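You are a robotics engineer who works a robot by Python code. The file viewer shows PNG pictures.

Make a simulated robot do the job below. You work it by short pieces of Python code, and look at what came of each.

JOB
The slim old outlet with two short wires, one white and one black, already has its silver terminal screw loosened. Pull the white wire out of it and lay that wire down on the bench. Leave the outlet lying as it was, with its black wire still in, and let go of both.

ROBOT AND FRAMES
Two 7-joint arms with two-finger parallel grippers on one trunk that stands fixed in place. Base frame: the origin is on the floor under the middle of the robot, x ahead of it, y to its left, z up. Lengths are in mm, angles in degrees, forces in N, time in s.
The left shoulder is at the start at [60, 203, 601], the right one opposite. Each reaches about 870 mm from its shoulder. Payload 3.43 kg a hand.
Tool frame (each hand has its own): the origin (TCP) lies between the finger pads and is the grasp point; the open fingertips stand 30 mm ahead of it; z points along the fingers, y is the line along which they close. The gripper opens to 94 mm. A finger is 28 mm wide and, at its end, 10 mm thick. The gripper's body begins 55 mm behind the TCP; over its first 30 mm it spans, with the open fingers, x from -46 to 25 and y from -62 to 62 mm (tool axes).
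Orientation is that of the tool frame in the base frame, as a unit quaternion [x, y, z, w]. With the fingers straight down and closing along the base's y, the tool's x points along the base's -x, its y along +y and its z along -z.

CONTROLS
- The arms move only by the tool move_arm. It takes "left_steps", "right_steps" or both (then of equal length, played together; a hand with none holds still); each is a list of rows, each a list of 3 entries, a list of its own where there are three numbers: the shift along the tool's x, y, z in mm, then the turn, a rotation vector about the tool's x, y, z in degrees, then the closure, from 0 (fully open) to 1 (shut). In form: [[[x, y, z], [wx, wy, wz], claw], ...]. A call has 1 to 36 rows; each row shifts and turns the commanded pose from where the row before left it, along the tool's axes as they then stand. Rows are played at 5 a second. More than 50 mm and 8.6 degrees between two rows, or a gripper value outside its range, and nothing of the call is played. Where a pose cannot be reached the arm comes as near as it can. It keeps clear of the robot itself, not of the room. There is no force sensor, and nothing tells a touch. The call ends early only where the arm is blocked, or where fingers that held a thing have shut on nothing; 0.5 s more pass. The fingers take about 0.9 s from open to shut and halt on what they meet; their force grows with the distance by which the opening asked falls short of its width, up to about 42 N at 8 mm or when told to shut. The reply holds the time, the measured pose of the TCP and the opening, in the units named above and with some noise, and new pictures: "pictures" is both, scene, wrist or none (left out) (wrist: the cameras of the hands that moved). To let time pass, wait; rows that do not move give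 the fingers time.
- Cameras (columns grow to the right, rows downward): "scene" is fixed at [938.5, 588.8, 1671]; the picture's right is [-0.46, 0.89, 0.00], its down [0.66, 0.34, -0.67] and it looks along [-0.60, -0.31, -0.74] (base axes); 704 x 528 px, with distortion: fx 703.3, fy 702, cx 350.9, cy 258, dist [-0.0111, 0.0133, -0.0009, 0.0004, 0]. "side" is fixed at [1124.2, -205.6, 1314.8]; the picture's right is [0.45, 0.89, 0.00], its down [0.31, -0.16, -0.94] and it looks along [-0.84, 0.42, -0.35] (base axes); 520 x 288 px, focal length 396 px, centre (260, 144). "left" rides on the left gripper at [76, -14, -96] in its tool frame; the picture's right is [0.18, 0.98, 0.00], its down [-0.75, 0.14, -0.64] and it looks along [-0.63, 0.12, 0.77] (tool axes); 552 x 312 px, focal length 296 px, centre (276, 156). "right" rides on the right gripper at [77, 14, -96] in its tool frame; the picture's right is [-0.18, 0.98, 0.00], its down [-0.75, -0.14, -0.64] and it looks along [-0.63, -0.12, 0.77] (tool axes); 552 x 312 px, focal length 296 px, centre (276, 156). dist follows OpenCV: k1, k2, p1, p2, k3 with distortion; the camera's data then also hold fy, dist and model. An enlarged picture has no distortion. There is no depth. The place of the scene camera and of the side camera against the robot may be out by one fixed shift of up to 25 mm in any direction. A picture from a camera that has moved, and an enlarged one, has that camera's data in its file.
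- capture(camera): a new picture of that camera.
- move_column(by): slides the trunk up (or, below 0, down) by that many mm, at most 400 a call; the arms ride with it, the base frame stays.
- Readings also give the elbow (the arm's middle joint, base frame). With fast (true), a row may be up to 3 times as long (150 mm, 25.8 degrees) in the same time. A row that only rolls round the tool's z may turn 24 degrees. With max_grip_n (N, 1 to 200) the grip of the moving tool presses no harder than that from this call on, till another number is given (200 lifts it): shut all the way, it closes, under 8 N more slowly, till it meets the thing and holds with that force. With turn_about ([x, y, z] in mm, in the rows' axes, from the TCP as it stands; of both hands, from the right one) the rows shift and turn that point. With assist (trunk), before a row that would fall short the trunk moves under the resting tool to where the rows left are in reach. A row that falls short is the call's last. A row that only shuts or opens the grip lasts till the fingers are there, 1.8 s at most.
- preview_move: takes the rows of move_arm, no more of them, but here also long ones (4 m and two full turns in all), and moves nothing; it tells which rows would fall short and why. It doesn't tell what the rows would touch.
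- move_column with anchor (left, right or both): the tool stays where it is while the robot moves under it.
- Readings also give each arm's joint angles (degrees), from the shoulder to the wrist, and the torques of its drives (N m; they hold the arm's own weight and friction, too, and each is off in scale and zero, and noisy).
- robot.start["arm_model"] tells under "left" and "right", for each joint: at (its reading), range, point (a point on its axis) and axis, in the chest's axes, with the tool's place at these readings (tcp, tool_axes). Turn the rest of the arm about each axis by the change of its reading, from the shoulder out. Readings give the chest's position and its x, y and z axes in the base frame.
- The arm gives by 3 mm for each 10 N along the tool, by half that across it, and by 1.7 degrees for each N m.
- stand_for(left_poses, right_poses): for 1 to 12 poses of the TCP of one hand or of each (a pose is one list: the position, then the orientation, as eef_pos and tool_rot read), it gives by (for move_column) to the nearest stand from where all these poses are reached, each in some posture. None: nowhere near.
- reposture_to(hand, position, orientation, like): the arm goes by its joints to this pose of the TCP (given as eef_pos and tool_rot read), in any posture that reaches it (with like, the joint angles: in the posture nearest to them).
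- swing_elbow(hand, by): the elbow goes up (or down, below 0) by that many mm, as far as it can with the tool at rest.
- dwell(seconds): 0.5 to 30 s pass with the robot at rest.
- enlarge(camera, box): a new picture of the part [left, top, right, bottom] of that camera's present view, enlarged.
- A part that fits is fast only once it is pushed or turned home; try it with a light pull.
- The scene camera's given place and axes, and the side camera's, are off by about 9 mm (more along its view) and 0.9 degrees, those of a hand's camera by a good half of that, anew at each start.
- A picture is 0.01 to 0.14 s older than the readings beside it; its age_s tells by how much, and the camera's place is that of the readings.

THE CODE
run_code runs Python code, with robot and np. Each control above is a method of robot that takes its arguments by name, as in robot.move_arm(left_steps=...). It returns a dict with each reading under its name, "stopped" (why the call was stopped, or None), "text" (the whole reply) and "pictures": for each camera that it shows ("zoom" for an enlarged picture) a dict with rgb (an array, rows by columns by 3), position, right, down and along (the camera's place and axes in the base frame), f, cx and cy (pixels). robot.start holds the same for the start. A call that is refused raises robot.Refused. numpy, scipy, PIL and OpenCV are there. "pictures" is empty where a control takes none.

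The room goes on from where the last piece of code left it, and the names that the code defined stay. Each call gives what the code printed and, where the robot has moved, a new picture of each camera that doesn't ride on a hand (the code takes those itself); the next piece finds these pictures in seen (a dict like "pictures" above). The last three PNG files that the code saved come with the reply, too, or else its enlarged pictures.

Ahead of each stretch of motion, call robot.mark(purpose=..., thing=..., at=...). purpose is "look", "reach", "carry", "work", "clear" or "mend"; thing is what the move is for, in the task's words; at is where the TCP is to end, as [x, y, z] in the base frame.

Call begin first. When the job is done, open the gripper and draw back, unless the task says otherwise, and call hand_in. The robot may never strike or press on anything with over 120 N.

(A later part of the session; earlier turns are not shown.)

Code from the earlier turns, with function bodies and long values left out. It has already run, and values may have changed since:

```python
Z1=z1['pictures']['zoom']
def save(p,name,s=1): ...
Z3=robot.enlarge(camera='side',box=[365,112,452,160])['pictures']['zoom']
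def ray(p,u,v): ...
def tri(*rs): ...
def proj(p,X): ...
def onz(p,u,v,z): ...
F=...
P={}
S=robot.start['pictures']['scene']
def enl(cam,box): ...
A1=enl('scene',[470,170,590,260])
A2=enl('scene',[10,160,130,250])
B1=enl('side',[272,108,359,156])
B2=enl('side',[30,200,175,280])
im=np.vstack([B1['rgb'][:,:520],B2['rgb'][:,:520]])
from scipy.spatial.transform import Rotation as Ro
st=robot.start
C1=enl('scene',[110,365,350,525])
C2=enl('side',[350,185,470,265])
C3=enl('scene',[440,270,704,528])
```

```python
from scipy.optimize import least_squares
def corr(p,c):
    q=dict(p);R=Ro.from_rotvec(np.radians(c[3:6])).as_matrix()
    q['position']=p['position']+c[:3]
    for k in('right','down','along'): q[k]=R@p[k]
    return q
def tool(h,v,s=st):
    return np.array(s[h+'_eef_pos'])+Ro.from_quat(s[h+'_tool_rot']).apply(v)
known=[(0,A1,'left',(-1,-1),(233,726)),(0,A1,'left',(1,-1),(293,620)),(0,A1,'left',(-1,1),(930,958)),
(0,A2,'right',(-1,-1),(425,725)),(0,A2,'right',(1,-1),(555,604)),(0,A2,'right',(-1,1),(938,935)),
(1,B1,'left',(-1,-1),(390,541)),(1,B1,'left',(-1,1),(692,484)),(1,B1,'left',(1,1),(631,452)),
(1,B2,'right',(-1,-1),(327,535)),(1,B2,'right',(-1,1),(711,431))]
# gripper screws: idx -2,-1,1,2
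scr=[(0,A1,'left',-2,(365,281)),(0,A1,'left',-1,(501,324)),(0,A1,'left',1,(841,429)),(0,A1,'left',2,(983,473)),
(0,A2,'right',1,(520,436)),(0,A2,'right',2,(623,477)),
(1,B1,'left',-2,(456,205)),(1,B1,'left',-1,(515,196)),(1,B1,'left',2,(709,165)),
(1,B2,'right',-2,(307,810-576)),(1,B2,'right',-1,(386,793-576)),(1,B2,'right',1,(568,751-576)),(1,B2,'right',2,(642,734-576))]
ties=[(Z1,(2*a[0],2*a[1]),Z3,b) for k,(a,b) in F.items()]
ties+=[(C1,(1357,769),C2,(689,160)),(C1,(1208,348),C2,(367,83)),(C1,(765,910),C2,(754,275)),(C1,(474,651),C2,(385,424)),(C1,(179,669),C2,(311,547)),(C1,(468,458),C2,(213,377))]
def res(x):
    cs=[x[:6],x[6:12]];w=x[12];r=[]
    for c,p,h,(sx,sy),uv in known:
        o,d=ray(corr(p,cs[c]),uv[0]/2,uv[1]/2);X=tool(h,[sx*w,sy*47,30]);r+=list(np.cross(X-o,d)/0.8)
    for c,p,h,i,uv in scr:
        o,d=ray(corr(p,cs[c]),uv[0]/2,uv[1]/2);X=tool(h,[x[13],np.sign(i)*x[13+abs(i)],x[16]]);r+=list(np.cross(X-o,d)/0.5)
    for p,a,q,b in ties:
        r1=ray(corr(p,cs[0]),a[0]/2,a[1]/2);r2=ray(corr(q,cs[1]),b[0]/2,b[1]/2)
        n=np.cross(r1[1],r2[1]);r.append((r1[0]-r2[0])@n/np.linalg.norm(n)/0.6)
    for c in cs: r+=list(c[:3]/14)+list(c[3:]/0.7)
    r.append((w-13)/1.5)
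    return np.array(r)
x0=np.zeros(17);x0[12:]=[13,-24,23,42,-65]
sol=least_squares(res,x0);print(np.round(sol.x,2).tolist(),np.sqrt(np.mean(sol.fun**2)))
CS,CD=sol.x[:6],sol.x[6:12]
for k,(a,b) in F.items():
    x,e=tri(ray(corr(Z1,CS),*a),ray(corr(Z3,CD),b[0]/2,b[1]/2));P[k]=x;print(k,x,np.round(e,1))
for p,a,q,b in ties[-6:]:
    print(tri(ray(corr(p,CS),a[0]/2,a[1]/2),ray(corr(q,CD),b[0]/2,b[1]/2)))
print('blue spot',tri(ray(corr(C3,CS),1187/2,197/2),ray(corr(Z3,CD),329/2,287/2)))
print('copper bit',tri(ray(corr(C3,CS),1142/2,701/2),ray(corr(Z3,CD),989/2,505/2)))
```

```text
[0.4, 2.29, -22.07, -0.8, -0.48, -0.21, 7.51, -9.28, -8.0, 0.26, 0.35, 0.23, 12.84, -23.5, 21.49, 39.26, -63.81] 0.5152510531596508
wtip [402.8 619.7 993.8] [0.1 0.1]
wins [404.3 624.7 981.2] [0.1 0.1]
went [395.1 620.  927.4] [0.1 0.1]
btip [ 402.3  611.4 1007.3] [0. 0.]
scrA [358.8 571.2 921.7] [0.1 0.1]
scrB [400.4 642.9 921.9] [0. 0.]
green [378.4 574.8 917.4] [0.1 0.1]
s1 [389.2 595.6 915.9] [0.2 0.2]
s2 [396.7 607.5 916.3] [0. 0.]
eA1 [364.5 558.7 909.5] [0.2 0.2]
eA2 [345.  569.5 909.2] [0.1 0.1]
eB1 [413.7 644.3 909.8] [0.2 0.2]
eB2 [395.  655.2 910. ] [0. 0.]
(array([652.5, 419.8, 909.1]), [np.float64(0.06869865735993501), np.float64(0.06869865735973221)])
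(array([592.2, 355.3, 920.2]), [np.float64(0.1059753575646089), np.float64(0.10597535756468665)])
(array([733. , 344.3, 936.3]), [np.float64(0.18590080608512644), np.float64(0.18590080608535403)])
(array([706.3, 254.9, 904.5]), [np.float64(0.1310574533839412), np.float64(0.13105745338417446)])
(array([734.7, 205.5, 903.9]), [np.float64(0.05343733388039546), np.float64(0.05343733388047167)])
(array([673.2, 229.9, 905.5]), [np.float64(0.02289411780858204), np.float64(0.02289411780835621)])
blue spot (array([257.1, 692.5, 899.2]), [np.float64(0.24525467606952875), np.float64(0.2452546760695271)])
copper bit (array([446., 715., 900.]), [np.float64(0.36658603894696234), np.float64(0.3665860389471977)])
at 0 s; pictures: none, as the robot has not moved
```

```python
Z1c=corr(Z1,CS);Z3c=corr(Z3,CD)
def dens(pl,n=400):
    pl=np.array(pl,float);s=np.r_[0,np.cumsum(np.linalg.norm(np.diff(pl,axis=0),axis=1))]
    t=np.linspace(0,s[-1],n);return np.stack([np.interp(t,s,pl[:,i]) for i in range(pl.shape[1])],1)
def curve(pa,a,pb,b):
    a=dens(a);out=[]
    for q in b:
        rb=ray(pb,q[0]/2,q[1]/2)
        c=[tri(ray(pa,u/2,v/2),rb) for u,v in a]
        i=int(np.argmin([e[0] for x,e in c]));out.append(c[i][0]);print(q,a[i],c[i][0],round(c[i][1][0],2),'loc',loc(c[i][0]))
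    return np.array(out)
OC=np.mean([P[k] for k in('eA1','eA2','eB1','eB2')],0);OC[2]=900
U=P['eB1']+P['eB2']-P['eA1']-P['eA2'];U[2]=0;U/=np.linalg.norm(U);V=np.array([-U[1],U[0],0]);UP=np.array([0,0,1.])
RO=np.stack([U,V,UP],1)
def loc(X): return (np.array(X)-OC)@RO
def glo(x): return OC+np.array(x,float)@RO.T
print(OC,np.degrees(np.arctan2(U[1],U[0])))
W=curve(Z1c,[(770,628),(795,620),(820,603),(840,570),(855,535),(865,500),(880,472),(905,462),(912,450),(906,434),(895,400),(892,340)],Z3c,[(541,391),(556,370),(575,343),(592,305),(602,270),(605,235),(610,210),(622,192),(618,178),(606,155),(604,126)])
print()
K=curve(Z1c,[(853,600),(845,550),(830,495),(800,440),(775,395),(763,355),(775,338),(795,322),(795,280),(792,245),(810,242),(835,255),(853,265),(845,233)],Z3c,[(524,375),(520,345),(508,310),(498,275),(497,240),(510,212),(528,188),(536,155),(538,122),(555,105),(575,96),(590,86),(584,73)])
for k in P: print(k,loc(P[k]))
C3c=corr(C3,CS)
for n,uv in dict(edge1=(0,297),edge2=(1045,0),pl1=(385,526),pl2=(520,467),pl3=(722,758),pl4=(581,826),sdtip=(287,657),box1=(1180,428),cable=(1330,340)).items():
    X=onz(C3c,uv[0]/2,uv[1]/2,900);print(n,X,loc(X))
print(onz(corr(C1,CS),0,190,900))
```

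```text
[379.5 606.9 900. ] 59.95431355354918
(541, 391) [770. 628.] [395.2 620.  927.4] 0.0 loc [19.2 -6.9 27.4]
(556, 370) [796.1 619.2] [396.7 622.2 932.7] 0.0 loc [21.8 -7.2 32.7]
(575, 343) [812.3 608.2] [400.2 623.1 940.4] 0.01 loc [24.4 -9.8 40.4]
(592, 305) [834.5 579. ] [402.8 623.9 950.3] 0.01 loc [ 26.4 -11.6  50.3]
(602, 270) [851.3 543.7] [404.1 624.  959.2] 0.02 loc [ 27.1 -12.7  59.2]
(605, 235) [866.5 497.3] [403.9 623.6 967.7] 0.01 loc [ 26.6 -12.7  67.7]
(610, 210) [889.7 468.1] [403.4 624.6 973.3] 0.01 loc [ 27.3 -11.8  73.3]
(622, 192) [907.  458.5] [405.  625.8 978. ] 0.01 loc [ 29.1 -12.6  78. ]
(618, 178) [905.5 432.6] [404.3 624.6 981.3] 0.02 loc [ 27.7 -12.6  81.3]
(606, 155) [894.1 382.7] [402.6 621.7 986.7] 0.01 loc [ 24.3 -12.6  86.7]
(604, 126) [892. 340.] [402.8 619.7 993.8] 0.11 loc [ 22.7 -13.7  93.8]

(524, 375) [849.5 578.3] [383.8 626.6 926.6] 0.03 loc [19.1  6.2 26.6]
(520, 345) [840.  531.7] [384.  623.6 934.6] 0.01 loc [16.7  4.5 34.6]
(508, 310) [814.9 467.3] [383.8 618.4 944. ] 0.01 loc [12.1  2.1 44. ]
(498, 275) [780.7 405.3] [384.9 612.4 953.9] 0.0 loc [ 7.4 -1.9 53.9]
(497, 240) [763.1 354.9] [386.6 608.6 963.5] 0.02 loc [ 5.  -5.3 63.5]
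(510, 212) [781.7 332.6] [388.5 609.5 970.7] 0.01 loc [ 6.7 -6.4 70.7]
(528, 188) [793.2 323.5] [392.1 610.2 977.4] 0.0 loc [ 9.1 -9.3 77.4]
(536, 155) [795.  287.7] [394.3 608.9 986.1] 0.02 loc [  9.1 -11.8  86.1]
(538, 122) [846.5 238.9] [390.7 612.1 992.5] 0.02 loc [10.  -7.  92.5]
(555, 105) [846.5 238.9] [395.  611.9 997.7] 0.0 loc [ 12.  -10.9  97.7]
(575, 96) [850.3 254.3] [ 399.6  612.7 1001. ] 0.0 loc [ 15.  -14.4 101. ]
(590, 86) [793.7 264.6] [ 408.   607.4 1006.3] 0.0 loc [ 14.7 -24.3 106.3]
(584, 73) [845.3 234.2] [ 402.4  611.3 1007.3] 0.02 loc [ 15.2 -17.6 107.3]
wtip [ 22.7 -13.7  93.8]
wins [ 27.8 -12.5  81.2]
went [19.1 -6.9 27.4]
btip [ 15.3 -17.5 107.3]
scrA [-41.3   0.1  21.7]
scrB [41.6 -0.  21.9]
green [-28.4 -15.1  17.4]
s1 [ -5.  -14.   15.9]
s2 [  9.1 -14.5  16.3]
eA1 [-49.3 -11.2   9.5]
eA2 [-49.7  11.2   9.2]
eB1 [ 49.4 -10.8   9.8]
eB2 [49.5 10.8 10. ]
edge1 [465.2 363.4 900. ] [-167.9 -196.     0. ]
edge2 [192.8 632.7 900. ] [-71.2 174.6   0. ]
pl1 [488.7 502.8 900. ] [ -35.4 -146.6    0. ]
pl2 [451.4 532.1 900. ] [-28.8 -99.7  -0. ]
pl3 [516.4 613.8 900. ] [  74.5 -115.     0. ]
pl4 [553.3 584.9 900. ] [  67.9 -161.5    0. ]
sdtip [541.8 492.9 900. ] [ -17.4 -197.5    0. ]
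box1 [349.  707.3 900. ] [71.6 76.8  0. ]
cable [295.5 742.8 900. ] [ 75.5 140.8   0. ]
[699.7 130.5 900. ]
at 0 s; pictures: none, as the robot has not moved
```

```python
AM=st['arm_model']
def fk(h,q,cz=598.9,allp=False):
    m=AM[h];R=np.eye(3);t=np.zeros(3);pts=[]
    for i in range(7):
        a=np.array(m['axis'][i]);a/=np.linalg.norm(a);p=np.array(m['point'][i])
        pts.append(R@p+t)
        Ri=Ro.from_rotvec(a*np.radians(q[i]-m['at'][i])).as_matrix()
        t=t+R@(p-Ri@p);R=R@Ri
    o=np.array([0,-0.9,cz])
    out=(R@np.array(m['tcp'])+t+o,R@np.array(m['tool_axes']).T)
    return out+(np.array(pts)+o,) if allp else out
def ik(h,p,R,q0,cz,w=0.02):
    rg=np.array(AM[h]['range'])
    def f(q):
        a,b=fk(h,q,cz);return np.r_[a-p,np.degrees(Ro.from_matrix(b@R.T).as_rotvec())*4,w*(q-q0)]
    s=least_squares(f,np.clip(q0,rg[:,0]+1,rg[:,1]-1),bounds=(rg[:,0],rg[:,1]))
    return s.x,np.linalg.norm(s.fun[:6])
def ori(az,pitch,roll=0):
    az,pitch=np.radians([az,pitch])
    z=np.array([np.cos(az)*np.cos(pitch),np.sin(az)*np.cos(pitch),-np.sin(pitch)]);y=np.array([-np.sin(az),np.cos(az),0])
    return np.stack([np.cross(y,z),y,z],1)@Ro.from_euler('z',roll,degrees=True).as_matrix()
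q0=np.array(st['left_joint angles'])
G=glo([27,-12.6,60.5])
for az in(-15,-22,-30):
  for a in(20,25,30):
    R=ori(az,a);p=G-R[:,2]*21
    q,e=ik('left',p,R,q0,689)
    print(az,a,q,round(e,1),robot.stand_for(left_poses=[list(p)+list(Ro.from_matrix(R).as_quat()),list(p+[0,0,30])+list(Ro.from_matrix(R).as_quat())])['text'][:100])
for uv in[(215,150),(240,185),(330,225),(480,262),(580,283),(700,235),(652,375)]:
    X=onz(Z3c,uv[0]/2,uv[1]/2,904);print(X,loc(X))
D1=enl('scene',[570,320,616,366]);D2=enl('side',[400,116,424,148])
save(D1,'d1.png',2);save(D2,'d2.png',3)
```

```text
-15 20 [ 79.5   7.3  15.3  60.7  58.9  83.9 -83.5] 0.0 by: None
-15 25 [ 78.7   8.4  17.1  55.9  52.   85.1 -78.8] 0.0 by: None
-15 30 [ 77.4  10.   19.1  50.4  44.6  86.9 -74. ] 0.0 by: None
-22 20 [ 82.3  14.   22.7  50.6  54.7  90.6 -81.3] 0.0 by: None
-22 25 [ 80.6  15.5  24.5  45.   47.5  92.2 -76.9] 0.0 by: None
-22 30 [ 78.   17.7  26.2  38.4  39.6  94.9 -72.2] 0.0 by: None
-30 20 [ 81.1  24.4  33.3  34.   45.2  99.1 -75.5] 0.0 by: None
-30 25 [ 76.1  27.9  35.   23.5  36.1 103.5 -70.1] 0.1 by: None
-30 30 [ 69.9  31.3  35.4  12.8  27.6 108.8 -66.1] 4.2 by: None
[161.2 740.8 904. ] [  6.6 256.1   4. ]
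[189.5 723.8 904. ] [  6.  223.1   4. ]
[227.7 720.3 904. ] [ 22.1 188.2   4. ]
[269.2 733.2 904. ] [ 54.1 158.7   4. ]
[293.7 743.8 904. ] [ 75.5 142.8   4. ]
[278.7 804.1 904. ] [120.2 186.    4. ]
[353.5 705.2 904. ] [72.  71.7  4. ]
at 0 s; pictures: scene, side, d1.png, d2.png
```

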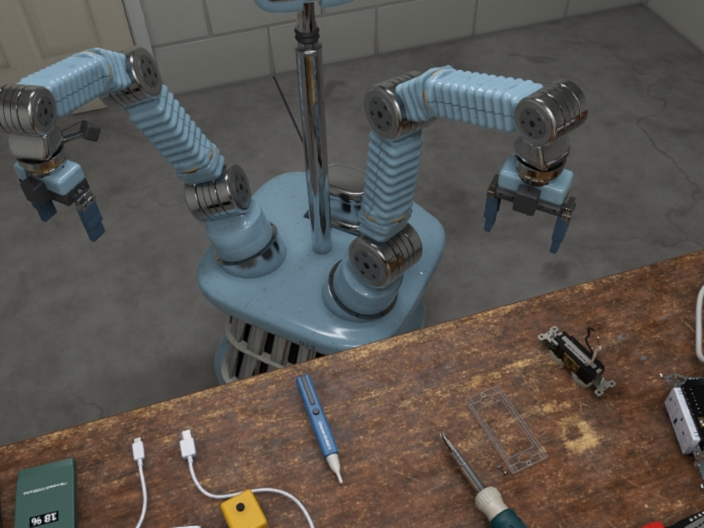

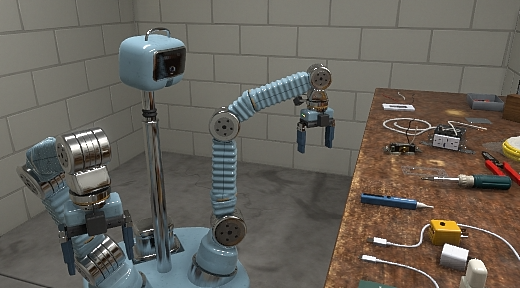

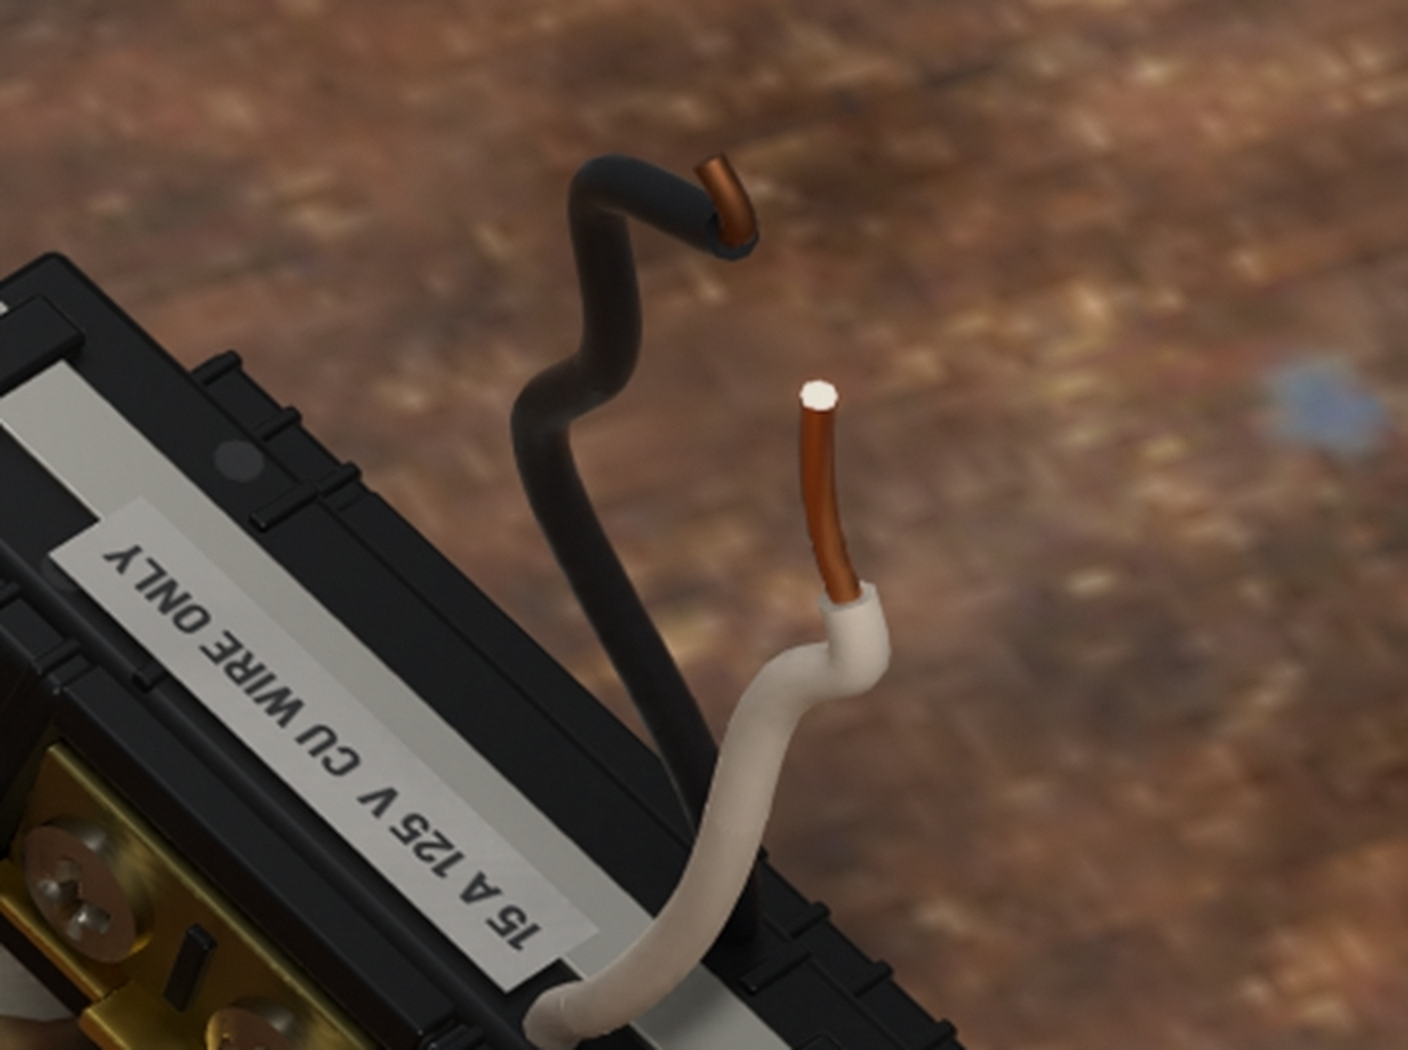

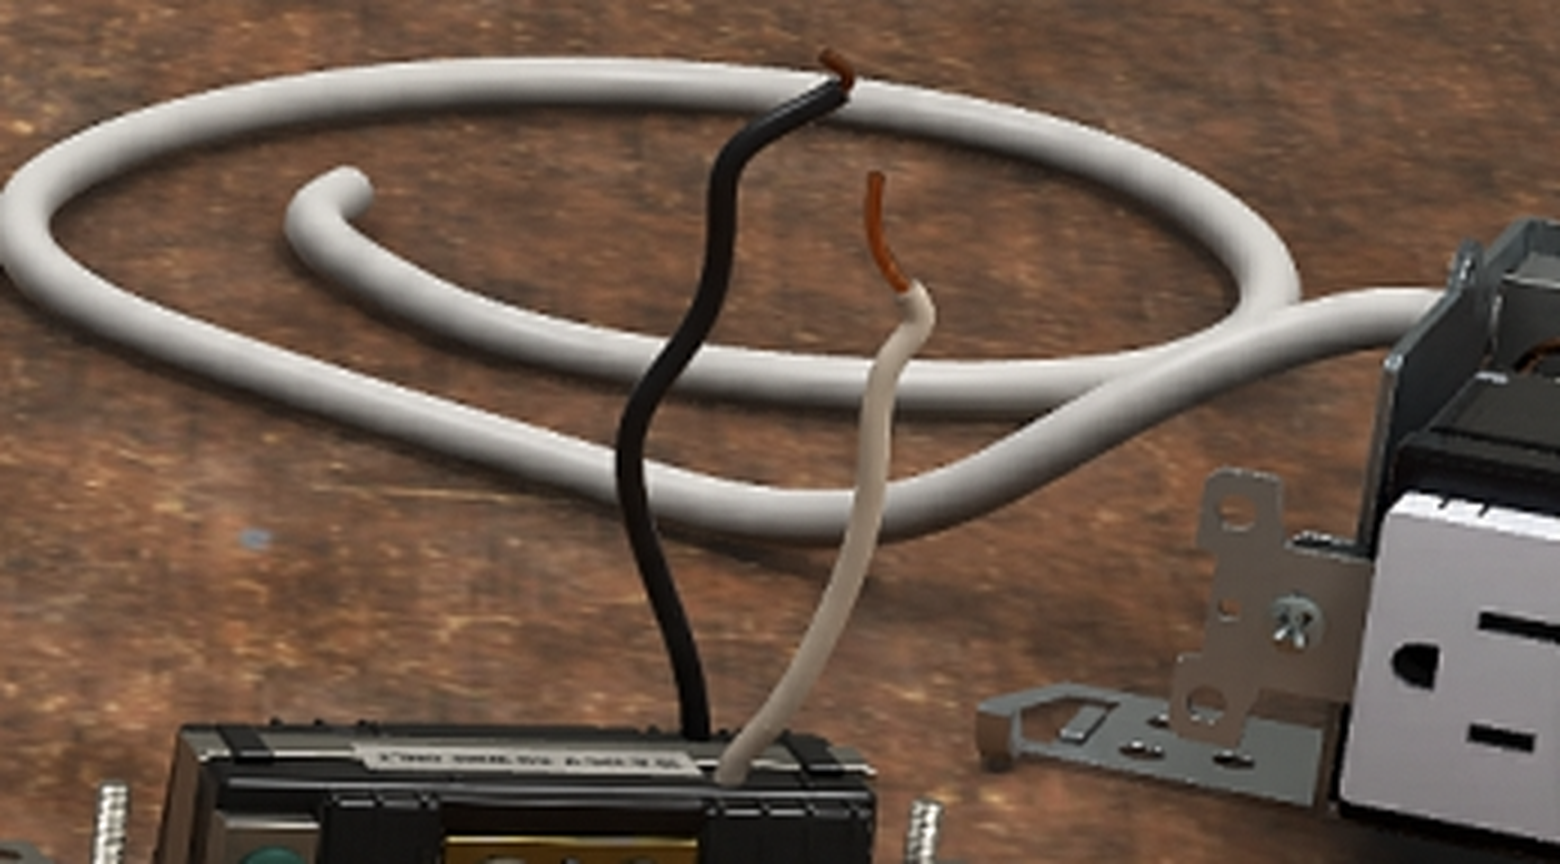

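```python
def pose7(p,R): return [float(v) for v in list(p)+list(Ro.from_matrix(R).as_quat())]
print(robot.stand_for(left_poses=[list(st['left_eef_pos'])+list(st['left_tool_rot'])]))
p0=np.array(st['left_eef_pos']);R0=Ro.from_quat(st['left_tool_rot']).as_matrix()
def row(pa,Ra,pb,Rb,c): return [[float(v) for v in Ra.T@(pb-pa)],[float(v) for v in np.degrees(Ro.from_matrix(Ra.T@Rb).as_rotvec())],float(c)]
for az,a in((-22,20),(-10,15),(0,20),(30,20),(60,20),(60,40),(90,20),(110,20),(125,20)):
    R=ori(az,a);p=G-R[:,2]*21
    print(az,a,robot.stand_for(left_poses=[pose7(p,R)])['text'])
    print('   ',robot.preview_move(left_steps=[row(p0,R0,p,R,0.8)])['text'])
```

```text
{'stopped': None, 'text': 'by: 0.0', 'by': 0.0, 'pictures': {}}
-22 20 by: None
    left hand would fall short: row 1 (row 1: the arm is stretched; short by 46.0 mm and 11.0 degrees; the last pose is in reach with the trunk moved by 50.0 mm; with assist the robot looks for a place from which the rows are in reach)
-10 15 by: None
    every row is in reach
0 20 by: 0.0
    every row is in reach
30 20 by: 0.0
    every row is in reach
60 20 by: 0.0
    every row is in reach
60 40 by: 0.0
    every row is in reach
90 20 by: 0.0
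    every row is in reach
110 20 by: None
    every row is in reach
125 20 by: None
    left hand would fall short: row 1 (row 1: the arm is stretched; short by 18.0 mm and 7.0 degrees; the last pose is in reach with the trunk moved by 50.0 mm; with assist the robot looks for a place from which the rows are in reach)
at 0 s; pictures: scene, side
```

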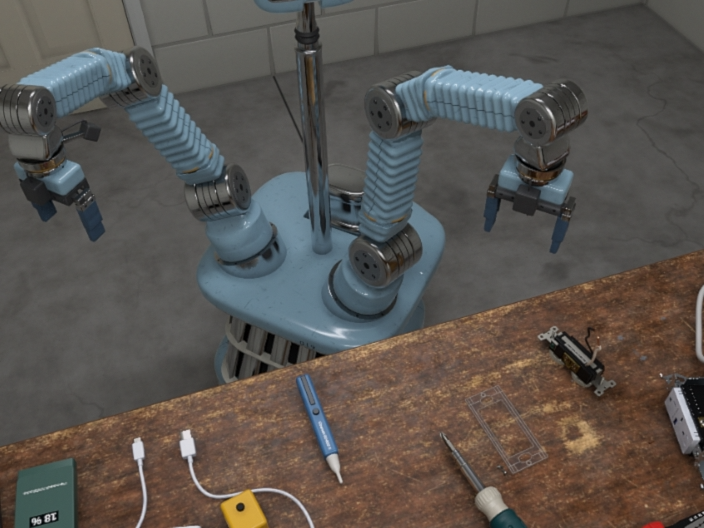

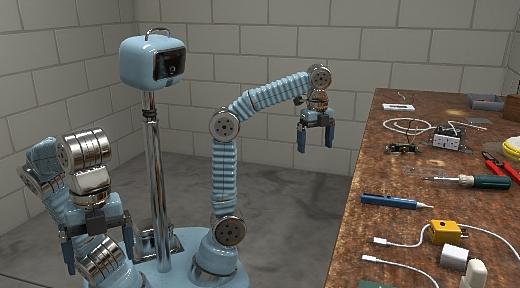

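```python
D1c=corr(D1,CS);D2c=corr(D2,CD)
def curve2(pa,a,sa,pb,b,sb):
    a=dens(a,600);out=[];i0=0
    for q in b:
        rb=ray(pb,q[0]/sb,q[1]/sb)
        c=[tri(ray(pa,u/sa,v/sa),rb) for u,v in a[i0:i0+110]]
        i=int(np.argmin([e[0]+0.002*j for j,(x,e) in enumerate(c)]));out.append(c[i][0]);i0+=i
    return np.array(out)
W=curve2(D1c,[(553,1022),(590,1008),(630,985),(670,955),(700,910),(722,860),(738,805),(752,750),(772,700),(795,678),(830,672),(858,660),(858,630),(846,598),(828,545),(818,480),(818,396)],2,D2c,[(733,778),(738,757),(765,727),(795,690),(820,645),(842,598),(860,545),(871,490),(875,435),(880,385),(895,352),(918,325),(920,305),(911,290),(888,262),(875,222),(876,175)],3)
K=curve2(D1c,[(735,935),(728,870),(712,800),(685,735),(650,670),(612,605),(578,540),(550,480),(540,425),(555,398),(590,380),(610,345),(608,290),(598,230),(598,190),(620,182),(660,197),(700,220),(733,238),(735,205),(710,162)],2,D2c,[(696,738),(692,700),(678,650),(660,600),(643,550),(632,500),(630,450),(640,410),(662,375),(690,335),(710,295),(720,245),(722,195),(735,155)],3)
print(loc(W));print(loc(K))
Kt=[tri(ray(D1c,a[0]/2,a[1]/2),ray(D2c,b[0]/3,b[1]/3)) for a,b in(((620,182),(765,127)),((733,238),(840,88)),((710,162),(826,55)))]
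for x,e in Kt: print(loc(x),e)
K=np.vstack([K]+[x for x,e in Kt])
Wd=dens(W,200);Kd=dens(K,200)
def boxdist(Pt,lo,hi): return np.linalg.norm(np.maximum(np.maximum(np.array(lo)-Pt,Pt-np.array(hi)),0),axis=1).min()
def fing_clear(p,R,gap,pts):
    T=(pts-p)@R;T=T.copy();T[:,1]=abs(T[:,1])
    return min(boxdist(T,[-14,gap/2,5],[14,gap/2+10,30]),boxdist(T,[-15,gap/2,-55],[15,gap/2+16,7]))
for az in(-10,-15,-20,-25,110,120):
  for a in(15,20,25):
    for h in(58,60,62):
        g=np.array([np.interp(900+h,Wd[:,2],Wd[:,i]) for i in range(3)])
        best=None
        for roll in np.arange(-10,10,0.25):
            R=ori(az,a,roll);p=g-R[:,2]*22;T=(Wd-p)@R;m=(abs(T[:,0])<14)&(T[:,2]<30)
            w=np.ptp(T[m,1])
            if best is None or w<best[0]: best=(w,roll,fing_clear(p,R,3,Kd)-1.6,Wd[m,2].min()-900,Wd[m,2].max()-900)
        print(az,a,h,np.round(best,2).tolist())
```

```text
[[ 19.2  -6.7  26.9]
 [ 20.   -5.3  28.5]
 [ 21.4  -7.9  32.8]
 [ 23.2 -10.1  37.6]
 [ 24.9 -10.5  42.7]
 [ 26.1 -11.3  48.1]
 [ 26.9 -12.1  54.1]
 [ 27.  -12.8  60.2]
 [ 26.5 -12.9  66.2]
 [ 26.4 -12.6  71.4]
 [ 28.  -10.8  74.3]
 [ 29.4 -12.4  77.7]
 [ 29.2 -12.8  79.9]
 [ 28.  -12.9  81.5]
 [ 25.4 -12.7  84.4]
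 [ 23.6 -12.7  88.6]
 [ 22.7 -13.6  93.7]]
[[ 19.4   6.6  26.3]
 [ 18.2   5.8  30.7]
 [ 15.8   4.7  36.6]
 [ 12.6   2.7  42.7]
 [  9.4   0.3  48.9]
 [  6.8  -2.1  55.1]
 [  5.2  -4.2  61.2]
 [  5.3  -5.5  65.9]
 [  6.6  -6.8  70.1]
 [  8.4  -8.3  74.9]
 [  9.3  -9.7  79.6]
 [  9.1 -11.5  85.5]
 [  8.1 -13.   91.2]
 [  8.6 -13.7  95.6]]
[ 10.2 -16.4  99.4] [np.float64(0.07781271978642894), np.float64(0.07781271978616422)]
[ 17.  -17.  103.5] [np.float64(0.2524055868853192), np.float64(0.25240558688533776)]
[ 14.8 -17.5 107.3] [np.float64(0.02383799819637042), np.float64(0.023837998196278038)]
-10 15 58 [0.89, -1.0, -1.6, 44.47, 72.53]
-10 15 60 [1.99, -4.5, -1.6, 46.24, 74.52]
-10 15 62 [2.16, -5.0, -1.36, 48.02, 76.4]
-10 20 58 [1.23, -2.0, -1.6, 44.11, 73.09]
-10 20 60 [2.03, -4.75, -1.6, 45.89, 74.83]
-10 20 62 [2.2, -5.0, -1.31, 48.02, 76.72]
-10 25 58 [1.58, -3.5, -1.6, 43.76, 73.65]
-10 25 60 [2.09, -5.0, -1.6, 45.89, 75.46]
-10 25 62 [2.22, -5.25, -1.6, 47.66, 77.03]
-15 15 58 [0.95, -1.25, -0.6, 44.47, 72.53]
-15 15 60 [1.89, -4.5, -0.28, 46.24, 74.52]
-15 15 62 [2.15, -5.25, 0.2, 48.02, 76.4]
-15 20 58 [1.16, -2.0, -0.77, 44.11, 73.09]
-15 20 60 [1.99, -4.75, -0.37, 45.89, 75.15]
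-15 20 62 [2.19, -5.25, 0.15, 48.02, 76.72]
-15 25 58 [1.67, -4.0, -1.6, 43.76, 73.94]
-15 25 60 [2.04, -5.0, -1.6, 45.89, 75.46]
-15 25 62 [2.22, -5.5, -1.17, 47.66, 77.03]
-20 15 58 [1.08, -1.75, 0.57, 44.11, 72.53]
-20 15 60 [1.79, -4.25, 0.97, 46.24, 74.52]
-20 15 62 [2.11, -5.25, 1.52, 48.02, 76.4]
-20 20 58 [1.1, -2.0, 0.63, 44.11, 73.09]
-20 20 60 [1.91, -4.75, 1.09, 45.89, 75.15]
-20 20 62 [2.16, -5.5, 1.64, 48.02, 76.72]
-20 25 58 [1.57, -3.75, -0.74, 43.76, 73.94]
-20 25 60 [1.96, -5.25, -0.23, 45.89, 75.46]
-20 25 62 [2.21, -6.0, 0.31, 47.66, 77.03]
-25 15 58 [1.15, -2.25, 1.74, 44.11, 72.53]
-25 15 60 [1.74, -4.25, 2.3, 46.24, 74.83]
-25 15 62 [2.07, -5.25, 2.92, 48.02, 76.4]
-25 20 58 [1.14, -2.25, 2.18, 44.11, 73.09]
-25 20 60 [1.82, -4.5, 2.58, 45.89, 75.15]
-25 20 62 [2.12, -5.75, 3.14, 48.02, 76.72]
-25 25 58 [1.45, -3.5, 0.74, 43.76, 73.94]
-25 25 60 [1.95, -5.25, 1.19, 45.53, 75.77]
-25 25 62 [2.23, -6.25, 1.75, 47.66, 77.34]
110 15 58 [1.48, 4.75, -0.3, 43.76, 72.25]
110 15 60 [1.36, 3.75, -0.25, 45.53, 73.94]
110 15 62 [1.12, 2.75, -0.45, 47.66, 75.77]
110 20 58 [1.54, 5.0, -1.6, 43.4, 72.53]
110 20 60 [1.4, 4.0, -1.6, 45.18, 73.94]
110 20 62 [1.23, 3.25, -1.6, 46.95, 76.09]
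110 25 58 [1.63, 5.25, -1.6, 42.69, 72.81]
110 25 60 [1.45, 4.25, -1.6, 44.82, 74.22]
110 25 62 [1.28, 3.5, -1.6, 46.6, 76.4]
120 15 58 [1.48, 4.5, 2.64, 43.76, 72.25]
120 15 60 [1.25, 3.75, 2.42, 45.53, 73.94]
120 15 62 [1.1, 3.0, 2.11, 47.31, 75.77]
120 20 58 [1.55, 5.0, 0.76, 43.05, 72.53]
120 20 60 [1.29, 4.0, 0.5, 45.18, 73.94]
120 20 62 [1.2, 3.5, 0.15, 46.95, 76.09]
120 25 58 [1.61, 5.25, -0.87, 42.69, 72.81]
120 25 60 [1.39, 4.5, -1.26, 44.47, 74.22]
120 25 62 [1.29, 4.25, -1.6, 46.24, 76.4]
at 0 s; pictures: none, as the robot has not moved
```

```python
def fing_clear(p,R,gap,pts):
    T=(pts-p)@R;T=T.copy();T[:,1]=abs(T[:,1])
    return min(boxdist(T,[-13.5,gap/2,4],[13.5,gap/2+10,30]),boxdist(T,[-15,gap/2,-55],[15,gap/2+16,5]))
def wat(h): return np.array([np.interp(900+h,Wd[:,2],Wd[:,i]) for i in range(3)])
for az in(-25,-30,-35,-40,125,130,135):
  for a in(10,15):
    for h in(58,59):
        g=wat(h);best=None
        for roll in np.arange(-10,10,0.25):
            R=ori(az,a,180+roll);p=g-R[:,2]*24;T=(Wd-p)@R;m=(abs(T[:,0])<13.5)&(T[:,2]<30)
            w=np.ptp(T[m,1]);p=p+R[:,1]*(T[m,1].max()+T[m,1].min())/2
            if best is None or w<best[0]: best=(w,roll,fing_clear(p,R,3,Kd)-1.6,min(fing_clear(p-R[:,2]*s,R,3,Kd) for s in range(30))-1.6,min(fing_clear(p+UP*s,R,3,Kd) for s in range(21))-1.6);pb,Rb=p,R
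        qs=np.array([80,10,20,50,50,90,100]) if az<0 else np.array([40,20,0,50,-60,90,-110])
        q,e=ik('left',pb+UP*30+U*10,Rb,qs,689)
        print(az,a,h,np.round(best,2).tolist(),q,round(e,1))
```

```text
-25 10 58 [1.09, -2.0, 1.13, 1.13, 1.13] [ 82.3  19.7  24.6  42.7  62.2  93.4 102.4] 0.0
-25 10 59 [0.94, -1.5, 1.71, 1.71, 1.71] [ 82.2  19.8  24.6  42.3  62.1  93.4 102.2] 0.0
-25 15 58 [1.08, -2.0, 1.63, 1.63, 1.63] [ 78.9  21.7  23.4  35.2  56.3  95.8 107.2] 0.0
-25 15 59 [1.01, -1.75, 2.16, 2.16, 2.16] [ 78.7  21.9  23.5  34.7  56.2  96.  107.3] 0.0
-30 10 58 [1.13, -2.25, 2.12, 2.12, 2.12] [ 77.9  27.4  26.   28.4  58.6  99.8 108.5] 0.0
-30 10 59 [1.0, -1.75, 2.66, 2.66, 2.66] [ 77.7  27.7  26.1  27.7  58.5 100.  108.4] 0.0
-30 15 58 [1.13, -2.25, 2.53, 2.53, 2.53] [ 71.7  32.9  23.5  12.9  53.3 105.1 116.1] 2.4
-30 15 59 [1.03, -2.0, 3.05, 3.05, 3.05] [ 71.7  32.9  23.6  12.9  53.3 105.1 115.9] 2.8
-35 10 58 [1.2, -2.5, 3.0, 3.0, 3.0] [ 72.5  35.5  26.9  12.7  56.6 106.4 115.1] 7.7
-35 10 59 [1.06, -2.0, 3.53, 3.53, 3.53] [ 72.5  35.4  27.   12.7  56.6 106.3 114.7] 8.1
-35 15 58 [1.2, -2.5, 3.34, 3.34, 3.34] [ 71.7  34.   25.5  12.7  53.3 107.2 115.1] 14.5
-35 15 59 [1.1, -2.25, 3.84, 3.84, 3.84] [ 71.7  33.9  25.4  12.7  53.4 107.1 115. ] 14.9
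-40 10 58 [1.25, -3.0, 3.79, 3.79, 3.79] [ 72.4  36.4  28.8  12.7  56.5 108.5 114.8] 20.1
-40 10 59 [1.1, -2.5, 4.31, 4.31, 4.26] [ 72.4  36.3  28.8  12.7  56.5 108.4 114.4] 20.5
-40 15 58 [1.24, -3.0, 4.07, 4.07, 4.07] [ 71.7  34.9  27.7  12.7  53.  109.2 114.5] 26.6
-40 15 59 [1.15, -2.5, 4.55, 4.55, 4.23] [ 71.7  34.8  27.6  12.7  53.1 109.2 114.1] 27.0
125 10 58 [1.38, 4.0, 5.95, 5.95, 3.25] [   8.9   28.7   -9.5   46.6  -96.8  106.1 -100.3] 0.0
125 10 59 [1.24, 3.5, 5.67, 5.67, 2.7] [   8.8   28.8   -9.6   46.3  -96.8  106.  -100.1] 0.0
125 15 58 [1.43, 4.25, 5.77, 5.77, 2.22] [   8.8   30.3  -10.3   40.   -92.4  106.2 -104.3] 0.0
125 15 59 [1.29, 3.75, 5.48, 5.48, 1.97] [   8.7   30.5  -10.5   39.6  -92.3  106.1 -104.1] 0.0
130 10 58 [1.36, 3.75, 6.26, 6.26, 3.79] [   8.6   35.3  -15.7   34.9  -93.5  107.8 -104.7] 0.0
130 10 59 [1.22, 3.25, 6.01, 6.01, 3.48] [   8.6   35.5  -16.    34.3  -93.5  107.7 -104.6] 0.0
130 15 58 [1.41, 4.0, 6.16, 6.16, 3.37] [   9.6   39.2  -17.6   23.5  -88.3  108.1 -111.2] 0.0
130 15 59 [1.33, 3.5, 5.85, 5.85, 2.74] [   9.7   39.7  -18.    22.3  -88.   108.  -111.4] 0.0
135 10 58 [1.34, 3.5, 6.49, 6.49, 4.06] [  12.2   46.5  -22.6   12.8  -89.3  109.2 -115.3] 3.0
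135 10 59 [1.25, 3.0, 6.2, 6.2, 4.08] [  12.2   46.5  -22.6   12.8  -89.4  109.2 -114.9] 3.4
135 15 58 [1.39, 3.75, 6.41, 6.41, 4.04] [  12.3   45.   -18.4   12.7  -89.3  110.4 -115.5] 9.9
135 15 59 [1.3, 3.25, 6.11, 6.11, 3.43] [  12.2   44.9  -18.5   12.7  -89.2  110.3 -115. ] 10.4
at 0 s; pictures: none, as the robot has not moved
```

```python
from scipy.spatial.transform import Slerp
from math import comb
def bez(cp,t): n=len(cp)-1; return sum(comb(n,i)*t**i*(1-t)**(n-i)*np.array(c,float) for i,c in enumerate(cp))
def ease(t): return t*t*(3-2*t)
def slerp(Ra,Rb,t): return Ra@Ro.from_rotvec(Ro.from_matrix(Ra.T@Rb).as_rotvec()*t).as_matrix()
def rows(p,R,poses):
    out=[]
    for pb,Rb,c in poses: out.append(row(p,R,pb,Rb,c));p,R=pb,Rb
    return out
def benchdist(X):
    X=np.atleast_2d(X);e=(827-X[:,0]-X[:,1])/2**.5;return np.hypot(np.maximum(e,0),np.maximum(X[:,2]-900,0)).min()
def simulate(poses,q,cz,every=3):
    for i,(p,R,c) in enumerate(poses):
        q,e=ik('left',p,R,q,cz);_,_,pts=fk('left',q,cz,True)
        body=np.array([[x,y,z] for x in(-46,25) for y in(-62,62) for z in(-55,-110)]+[[x,y*(47*(1-c)+10),30] for x in(-14,14) for y in(-1,1)]+[[102,-14,-107],[70,-14,-80]])@R.T+p
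        if i%every==0 or i==len(poses)-1: print(i,p,q,round(e,1),'elbow',pts[3],'arm',round(benchdist(dens(pts[1:],100))),'hand',round(benchdist(body)),'blk',round(fing_clear(p,R,94*(1-c),Kd),1))
    return q
RG=ori(125,12,183.6);g=wat(59);PG=g-RG[:,2]*24
T=(Wd-PG)@RG;m=(abs(T[:,0])<13.5)&(T[:,2]<30);PG=PG+RG[:,1]*(T[m,1].max()+T[m,1].min())/2
print(PG,((Wd-PG)@RG)[m][::8])
PP=PG-RG[:,2]*32
def reachpath(p,R,n=20):
    out=[]
    for i in range(1,n+1):
        t=ease(i/n)
        out.append((bez([p,p+[110,0,35],PP-RG[:,2]*75+[-10,0,10],PP],t),slerp(R,RG,ease(min(1,i/(n-3)))),0.895*min(1,i/12)))
    return out
path=reachpath(p0+[0,0,88],R0)
qg=simulate(path,q0,687)
rw=rows(p0+[0,0,88],R0,path);print(max(np.linalg.norm(r[0]) for r in rw),max(np.linalg.norm(r[1]) for r in rw))
print(robot.preview_move(left_steps=rw))
```

```text
[416.9 604.3 964. ] [[-13.4  -0.6  27.8]
 [-10.6  -0.   27.1]
 [ -7.8   0.3  26.3]
 [ -5.    0.6  25.5]
 [ -2.2   0.6  24.7]
 [  0.6   0.6  23.8]
 [  3.5   0.3  23. ]
 [  6.3  -0.   22.2]
 [  9.2  -0.3  21.7]
 [ 12.   -0.6  21.2]]
0 [153.2 472.8 973.1] [ 73.4 -24.2  11.9  75.3  -5.7 110.7 -65. ] 0.0 elbow [  35.1  214.9 1032.3] arm 252 hand 104 blk 230.6
3 [187.9 474.3 981.8] [ 74.4 -20.1  25.5  71.3 -17.  113.1 -63. ] 0.0 elbow [  50.4  233.  1031.8] arm 240 hand 92 blk 199.1
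6 [259.2 483.  991.6] [111.  -18.4  68.7  62.8 -29.7 115.  -71.4] 0.0 elbow [ 124.8  242.3 1024.6] arm 214 hand 69 blk 140.3
9 [346.1 503.2 994.2] [129.  -26.   90.   64.2 -42.5 105.7 -81.7] 25.4 elbow [ 181.9  219.2 1010.4] arm 173 hand 62 blk 85.2
12 [412.7 532.  988.1] [129.  -32.8  90.   73.5 -52.4  89.3 -88.5] 55.3 elbow [ 204.3  186.3 1001. ] arm 130 hand 63 blk 41.5
15 [437.5 560.4 978.2] [129.  -33.9  90.   80.  -60.7  79.5 -90. ] 66.8 elbow [207.7 181.2 999.1] arm 103 hand 42 blk 31.2
18 [435.5 577.4 971.2] [129.  -32.3  90.   82.  -63.1  77.3 -88.8] 71.1 elbow [ 202.6  188.8 1001.9] arm 97 hand 34 blk 18.5
19 [434.9 578.7 970.7] [129.  -32.1  90.   82.2 -63.3  77.2 -88.7] 71.2 elbow [ 202.   189.7 1002.2] arm 96 hand 33 blk 17.4
30.245747398256842 8.34340145019181
{'stopped': None, 'text': 'left hand would fall short: row 9, 10, 11, 12, 13, 14, 15, 16 (row 9: joint 1, 6 at its end (1 is at the shoulder); short by 18.0 mm and 4.0 degrees; another posture of the arm reaches the last pose; with assist the robot looks for a place from which the rows are in reach)', 'left hand would fall short': 'row 9, 10, 11, 12, 13, 14, 15, 16 (row 9: joint 1, 6 at its end (1 is at the shoulder); short by 18.0 mm and 4.0 degrees; another posture of the arm reaches the last pose; with assist the robot looks for a place from which the rows are in reach)', 'pictures': {}}
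at 0 s; pictures: scene, side
```

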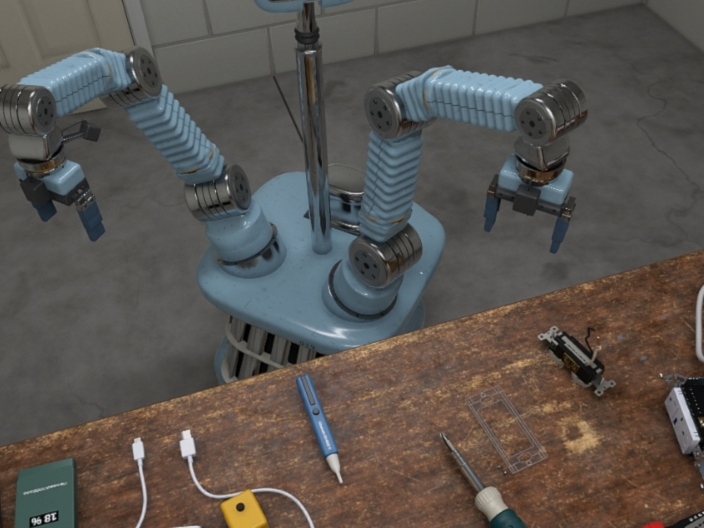

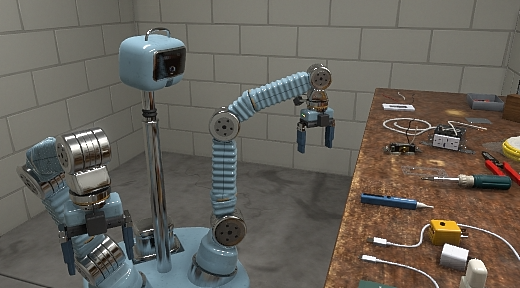

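```python
CZ=687
PA=PG-RG[:,2]*60+[0,0,15]
for qs in([5,32,-10,45,-92,106,-104],[30,30,20,45,-92,106,-104],[50,30,40,45,-92,106,-104]):
    qa,e=ik('left',PP,RG,np.array(qs,float),CZ);print(qa,e,fk('left',qa,CZ,True)[2][3])
    pa,Ra=fk('left',q0,CZ)
    pl=[]
    for t in np.linspace(0,1,11):
        q=q0+(qa-q0)*t;p,R,pts=fk('left',q,CZ,True)
        print('  ',round(t,1),p,'tip',loc(p+R[:,2]*30),'blk',round(fing_clear(p,R,10,Kd),1),'wht',round(fing_clear(p,R,10,Wd),1),'arm',round(benchdist(dens(pts[1:],100))))
        if t>0: pl.append((p,R,0.895))
    print(robot.preview_move(left_steps=rows(pa,Ra,pl))['text'])
```

```text
[  4.3  28.4 -11.3  51.7 -93.3 109.7 -95. ] 0.0036231946237014457 [252.3 319.8 948.8]
   0.0 [149.  472.9 972.5] tip [-231.4  132.4   42.5] blk 250.1 wht 266.0 arm 253
   0.1 [144.1 506.7 960.2] tip [-205.8  156.3   30.3] blk 238.8 wht 253.8 arm 227
   0.2 [147.5 539.1 947.8] tip [-176.8  172.7   18.4] blk 219.5 wht 235.3 arm 199
   0.3 [159.2 568.9 936.6] tip [-145.5  180.9    8.2] blk 194.2 wht 210.7 arm 172
   0.4 [179.1 594.8 928. ] tip [-112.9  180.2    0.9] blk 164.4 wht 179.1 arm 150
   0.5 [207.  615.3 923. ] tip [-80.2 170.   -2.1] blk 129.8 wht 143.3 arm 136
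   0.6 [242.3 628.9 922.4] tip [-49.1 149.6  -0.2] blk 90.1 wht 103.2 arm 124
   0.7 [284.3 633.9 926.8] tip [-21.4 118.7   7.5] blk 45.7 wht 60.1 arm 114
   0.8 [331.7 628.4 936.5] tip [ 0.5 77.1 21. ] blk 3.1 wht 24.2 arm 106
   0.9 [382.7 610.6 951.3] tip [13.9 25.4 40.2] blk 0.0 wht 0.0 arm 101
   1.0 [434.9 578.7 970.7] tip [ 15.7 -35.4  64.4] blk 17.3 wht 23.1 arm 99
every row is in reach
[  14.9   28.2    8.8   51.7 -104.3  115.   -95.9] 0.004894858232988673 [248.  341.2 941.3]
   0.0 [149.  472.9 972.5] tip [-231.4  132.4   42.5] blk 250.1 wht 266.0 arm 253
   0.1 [146.7 503.8 961.7] tip [-207.2  153.4   31.9] blk 237.0 wht 252.7 arm 227
   0.2 [151.7 533.9 952.3] tip [-179.4  167.7   23.2] blk 215.4 wht 230.9 arm 201
   0.3 [164.6 561.9 944.9] tip [-148.8  174.4   17. ] blk 188.6 wht 205.0 arm 177
   0.4 [185.2 586.6 940. ] tip [-116.6  172.7   13.8] blk 158.0 wht 175.0 arm 158
   0.5 [213.4 606.5 937.8] tip [-84.  161.7  13.9] blk 123.2 wht 139.5 arm 146
   0.6 [248.6 619.9 938.7] tip [-52.9 141.   17.4] blk 84.2 wht 101.0 arm 134
   0.7 [289.9 625.3 942.6] tip [-25.1 110.4  24.5] blk 41.5 wht 62.0 arm 124
   0.8 [336.  621.1 949.4] tip [-3.  70.2 35. ] blk 6.1 wht 25.4 arm 115
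   0.9 [385.  605.9 959. ] tip [11.4 21.2 48.5] blk 0.0 wht 3.9 arm 106
   1.0 [434.9 578.7 970.7] tip [ 15.7 -35.4  64.4] blk 17.3 wht 23.1 arm 98
every row is in reach
[  14.9   28.2    8.9   51.7 -104.3  115.   -95.9] 0.01492403534528858 [248.  341.2 941.3]
   0.0 [149.  472.9 972.5] tip [-231.4  132.4   42.5] blk 250.1 wht 266.0 arm 253
   0.1 [146.7 503.8 961.7] tip [-207.2  153.4   31.9] blk 237.0 wht 252.7 arm 227
   0.2 [151.8 533.9 952.3] tip [-179.4  167.7   23.2] blk 215.4 wht 230.8 arm 201
   0.3 [164.6 561.9 944.9] tip [-148.8  174.4   17. ] blk 188.6 wht 205.0 arm 177
   0.4 [185.2 586.6 940. ] tip [-116.6  172.7   13.8] blk 158.0 wht 175.0 arm 158
   0.5 [213.4 606.5 937.8] tip [-84.  161.7  13.9] blk 123.2 wht 139.5 arm 146
   0.6 [248.6 619.9 938.7] tip [-52.9 141.   17.4] blk 84.2 wht 101.0 arm 134
   0.7 [289.9 625.3 942.6] tip [-25.1 110.4  24.5] blk 41.5 wht 62.0 arm 124
   0.8 [336.  621.1 949.4] tip [-3.  70.2 35. ] blk 6.1 wht 25.4 arm 115
   0.9 [385.  605.9 959. ] tip [11.4 21.2 48.5] blk 0.0 wht 3.9 arm 106
   1.0 [434.9 578.7 970.7] tip [ 15.7 -35.4  64.4] blk 17.3 wht 23.1 arm 98
every row is in reach
at 0 s; pictures: scene, side
```

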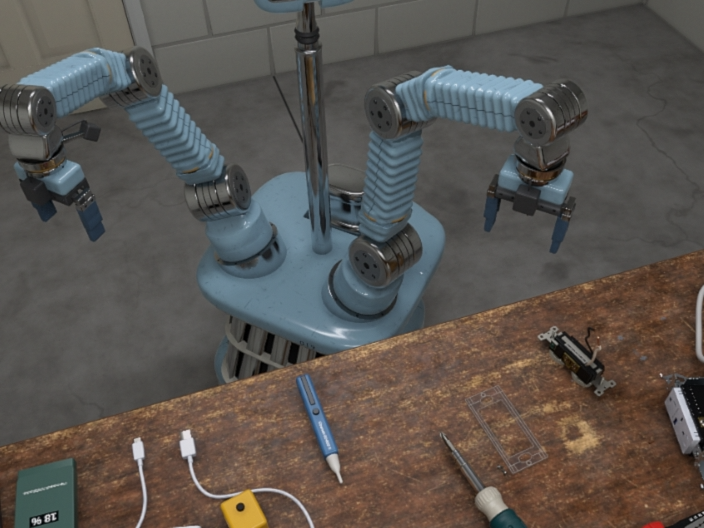

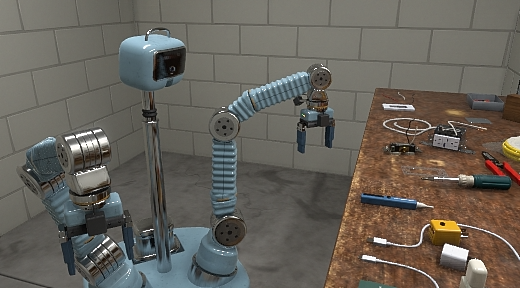

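```python
def hull_clear(p,R,gap,pts):
    T=(pts-p)@R;y=abs(T[:,1])-gap/2-np.interp(T[:,2],[4,30],[16,10])
    return np.sqrt(np.maximum(y,0)**2*0.95+np.maximum(abs(T[:,0])-14,0)**2+np.maximum(T[:,2]-30,0)**2).min()
def grasp(az,a,h,dep=6):
    g=wat(h);best=None
    for roll in np.arange(-15,15,0.25):
        R=ori(az,a,180+roll);p=g-R[:,2]*(30-dep);T=(Wd-p)@R;m=(abs(T[:,0])<14)&(T[:,2]<30)
        w=np.ptp(T[m,1]);p=p+R[:,1]*(T[m,1].max()+T[m,1].min())/2
        if best is None or w<best[0]: best=(w,roll,p,R)
    return best
for az in(110,115,120,125):
  for a in(8,12):
    for h in(52,55,58):
        w,roll,p,R=grasp(az,a,h)
        q,e=ik('left',p-R[:,2]*30,R,np.array([5,32,-10,45,-92,100,-104.]),CZ)
        print(az,a,h,np.round([w,roll,fing_clear(p,R,3+w,Kd)-1.6,hull_clear(p,R,3+w,Kd)-1.6,fing_clear(p+UP*15,R,3+w,Kd)-1.6,hull_clear(p+UP*15,R,3+w,Kd)-1.6],1),q)
# finger step measured
print('step',(tri(ray(corr(A1,CS),162/2,543/2),ray(corr(B1,CD),352/2,447/2))[0]-p0)@R0,(tri(ray(corr(A1,CS),1076/2,838/2),ray(corr(B1,CD),738/2,376/2))[0]-p0)@R0)
```

```text
110 8 52 [ 1.6  8.5  3.   1.9  1.4 -1.6] [  1.8  14.1  -9.1  79.2 -98.3  99.8 -90.4]
110 8 55 [ 1.6  6.5  4.3  0.7  0.9 -1.6] [  1.7  14.2  -9.1  78.6 -98.4  99.9 -89. ]
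110 8 58 [ 1.4  4.5  3.6 -0.4  0.7 -1.6] [  1.6  14.3  -9.   78.  -98.5  99.9 -87.5]
110 12 52 [ 1.6  8.8  3.   1.2  1.3 -1.6] [  1.9  14.1  -8.6  76.  -94.9  99.4 -93.3]
110 12 55 [ 1.6  6.5  4.2  0.1  0.9 -1.6] [  1.8  14.2  -8.5  75.3 -95.   99.5 -91.6]
110 12 58 [ 1.4  4.5  3.3 -0.9  0.6 -1.6] [  1.7  14.3  -8.5  74.7 -95.1  99.6 -90.2]
115 8 52 [ 1.6  8.5  2.8  2.7  2.2 -1.6] [  2.   18.2 -10.4  72.9 -97.  103.1 -91.6]
115 8 55 [ 1.6  6.2  4.   1.7  1.8 -1.6] [  1.9  18.3 -10.4  72.3 -97.1 103.2 -89.9]
115 8 58 [ 1.4  4.5  4.3  0.6  1.6 -1.6] [  1.9  18.4 -10.4  71.6 -97.3 103.2 -88.7]
115 12 52 [ 1.6  8.5  3.1  2.2  2.1 -1.6] [  2.3  18.3  -9.8  69.6 -93.9 102.9 -94. ]
115 12 55 [ 1.6  6.5  4.   1.1  1.7 -1.6] [  2.2  18.4  -9.7  68.9 -94.  102.9 -92.6]
115 12 58 [ 1.5  4.8  4.1  0.1  1.5 -1.6] [  2.1  18.6  -9.7  68.2 -94.1 103.  -91.5]
120 8 52 [ 1.7  8.5  3.   2.9  2.8 -0.9] [  2.6  22.6 -11.9  66.  -95.8 106.2 -93.3]
120 8 55 [ 1.7  6.2  3.9  2.6  2.5 -1.3] [  2.5  22.7 -11.8  65.3 -96.  106.2 -91.6]
120 8 58 [ 1.4  4.2  4.9  1.5  2.3 -1.4] [  2.4  22.9 -11.8  64.6 -96.1 106.3 -90.2]
120 12 52 [ 1.7  8.8  3.3  3.1  2.8 -1.2] [  2.9  22.7 -11.   62.5 -93.  106.1 -95.9]
120 12 55 [ 1.7  6.5  4.2  2.   2.5 -1.5] [  2.9  22.9 -11.   61.7 -93.1 106.1 -94.3]
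120 12 58 [ 1.5  4.5  4.7  1.1  2.3 -1.6] [  2.8  23.1 -11.1  60.9 -93.3 106.2 -92.9]
125 8 52 [1.7 8.2 3.4 3.3 3.3 0. ] [  3.6  27.3 -13.3  58.1 -94.8 109.1 -95.4]
125 8 55 [ 1.7  6.   4.2  3.3  3.1 -0.3] [  3.5  27.5 -13.3  57.2 -95.  109.1 -93.9]
125 8 58 [ 1.4  4.   5.1  2.3  2.9 -0.4] [  3.5  27.7 -13.3  56.4 -95.2 109.1 -92.5]
125 12 52 [ 1.7  8.5  3.7  3.6  3.3 -0.3] [  4.1  27.6 -12.3  54.2 -92.2 109.1 -98. ]
125 12 55 [ 1.7  6.2  4.5  2.8  3.  -0.6] [  4.   27.9 -12.3  53.2 -92.4 109.1 -96.5]
125 12 58 [ 1.5  4.2  5.2  1.9  2.9 -0.7] [  3.9  28.1 -12.4  52.3 -92.6 109.2 -95.3]
step [-13.  -61.2   1.3] [-12.4  61.5   1.3]
at 0 s; pictures: none, as the robot has not moved
```

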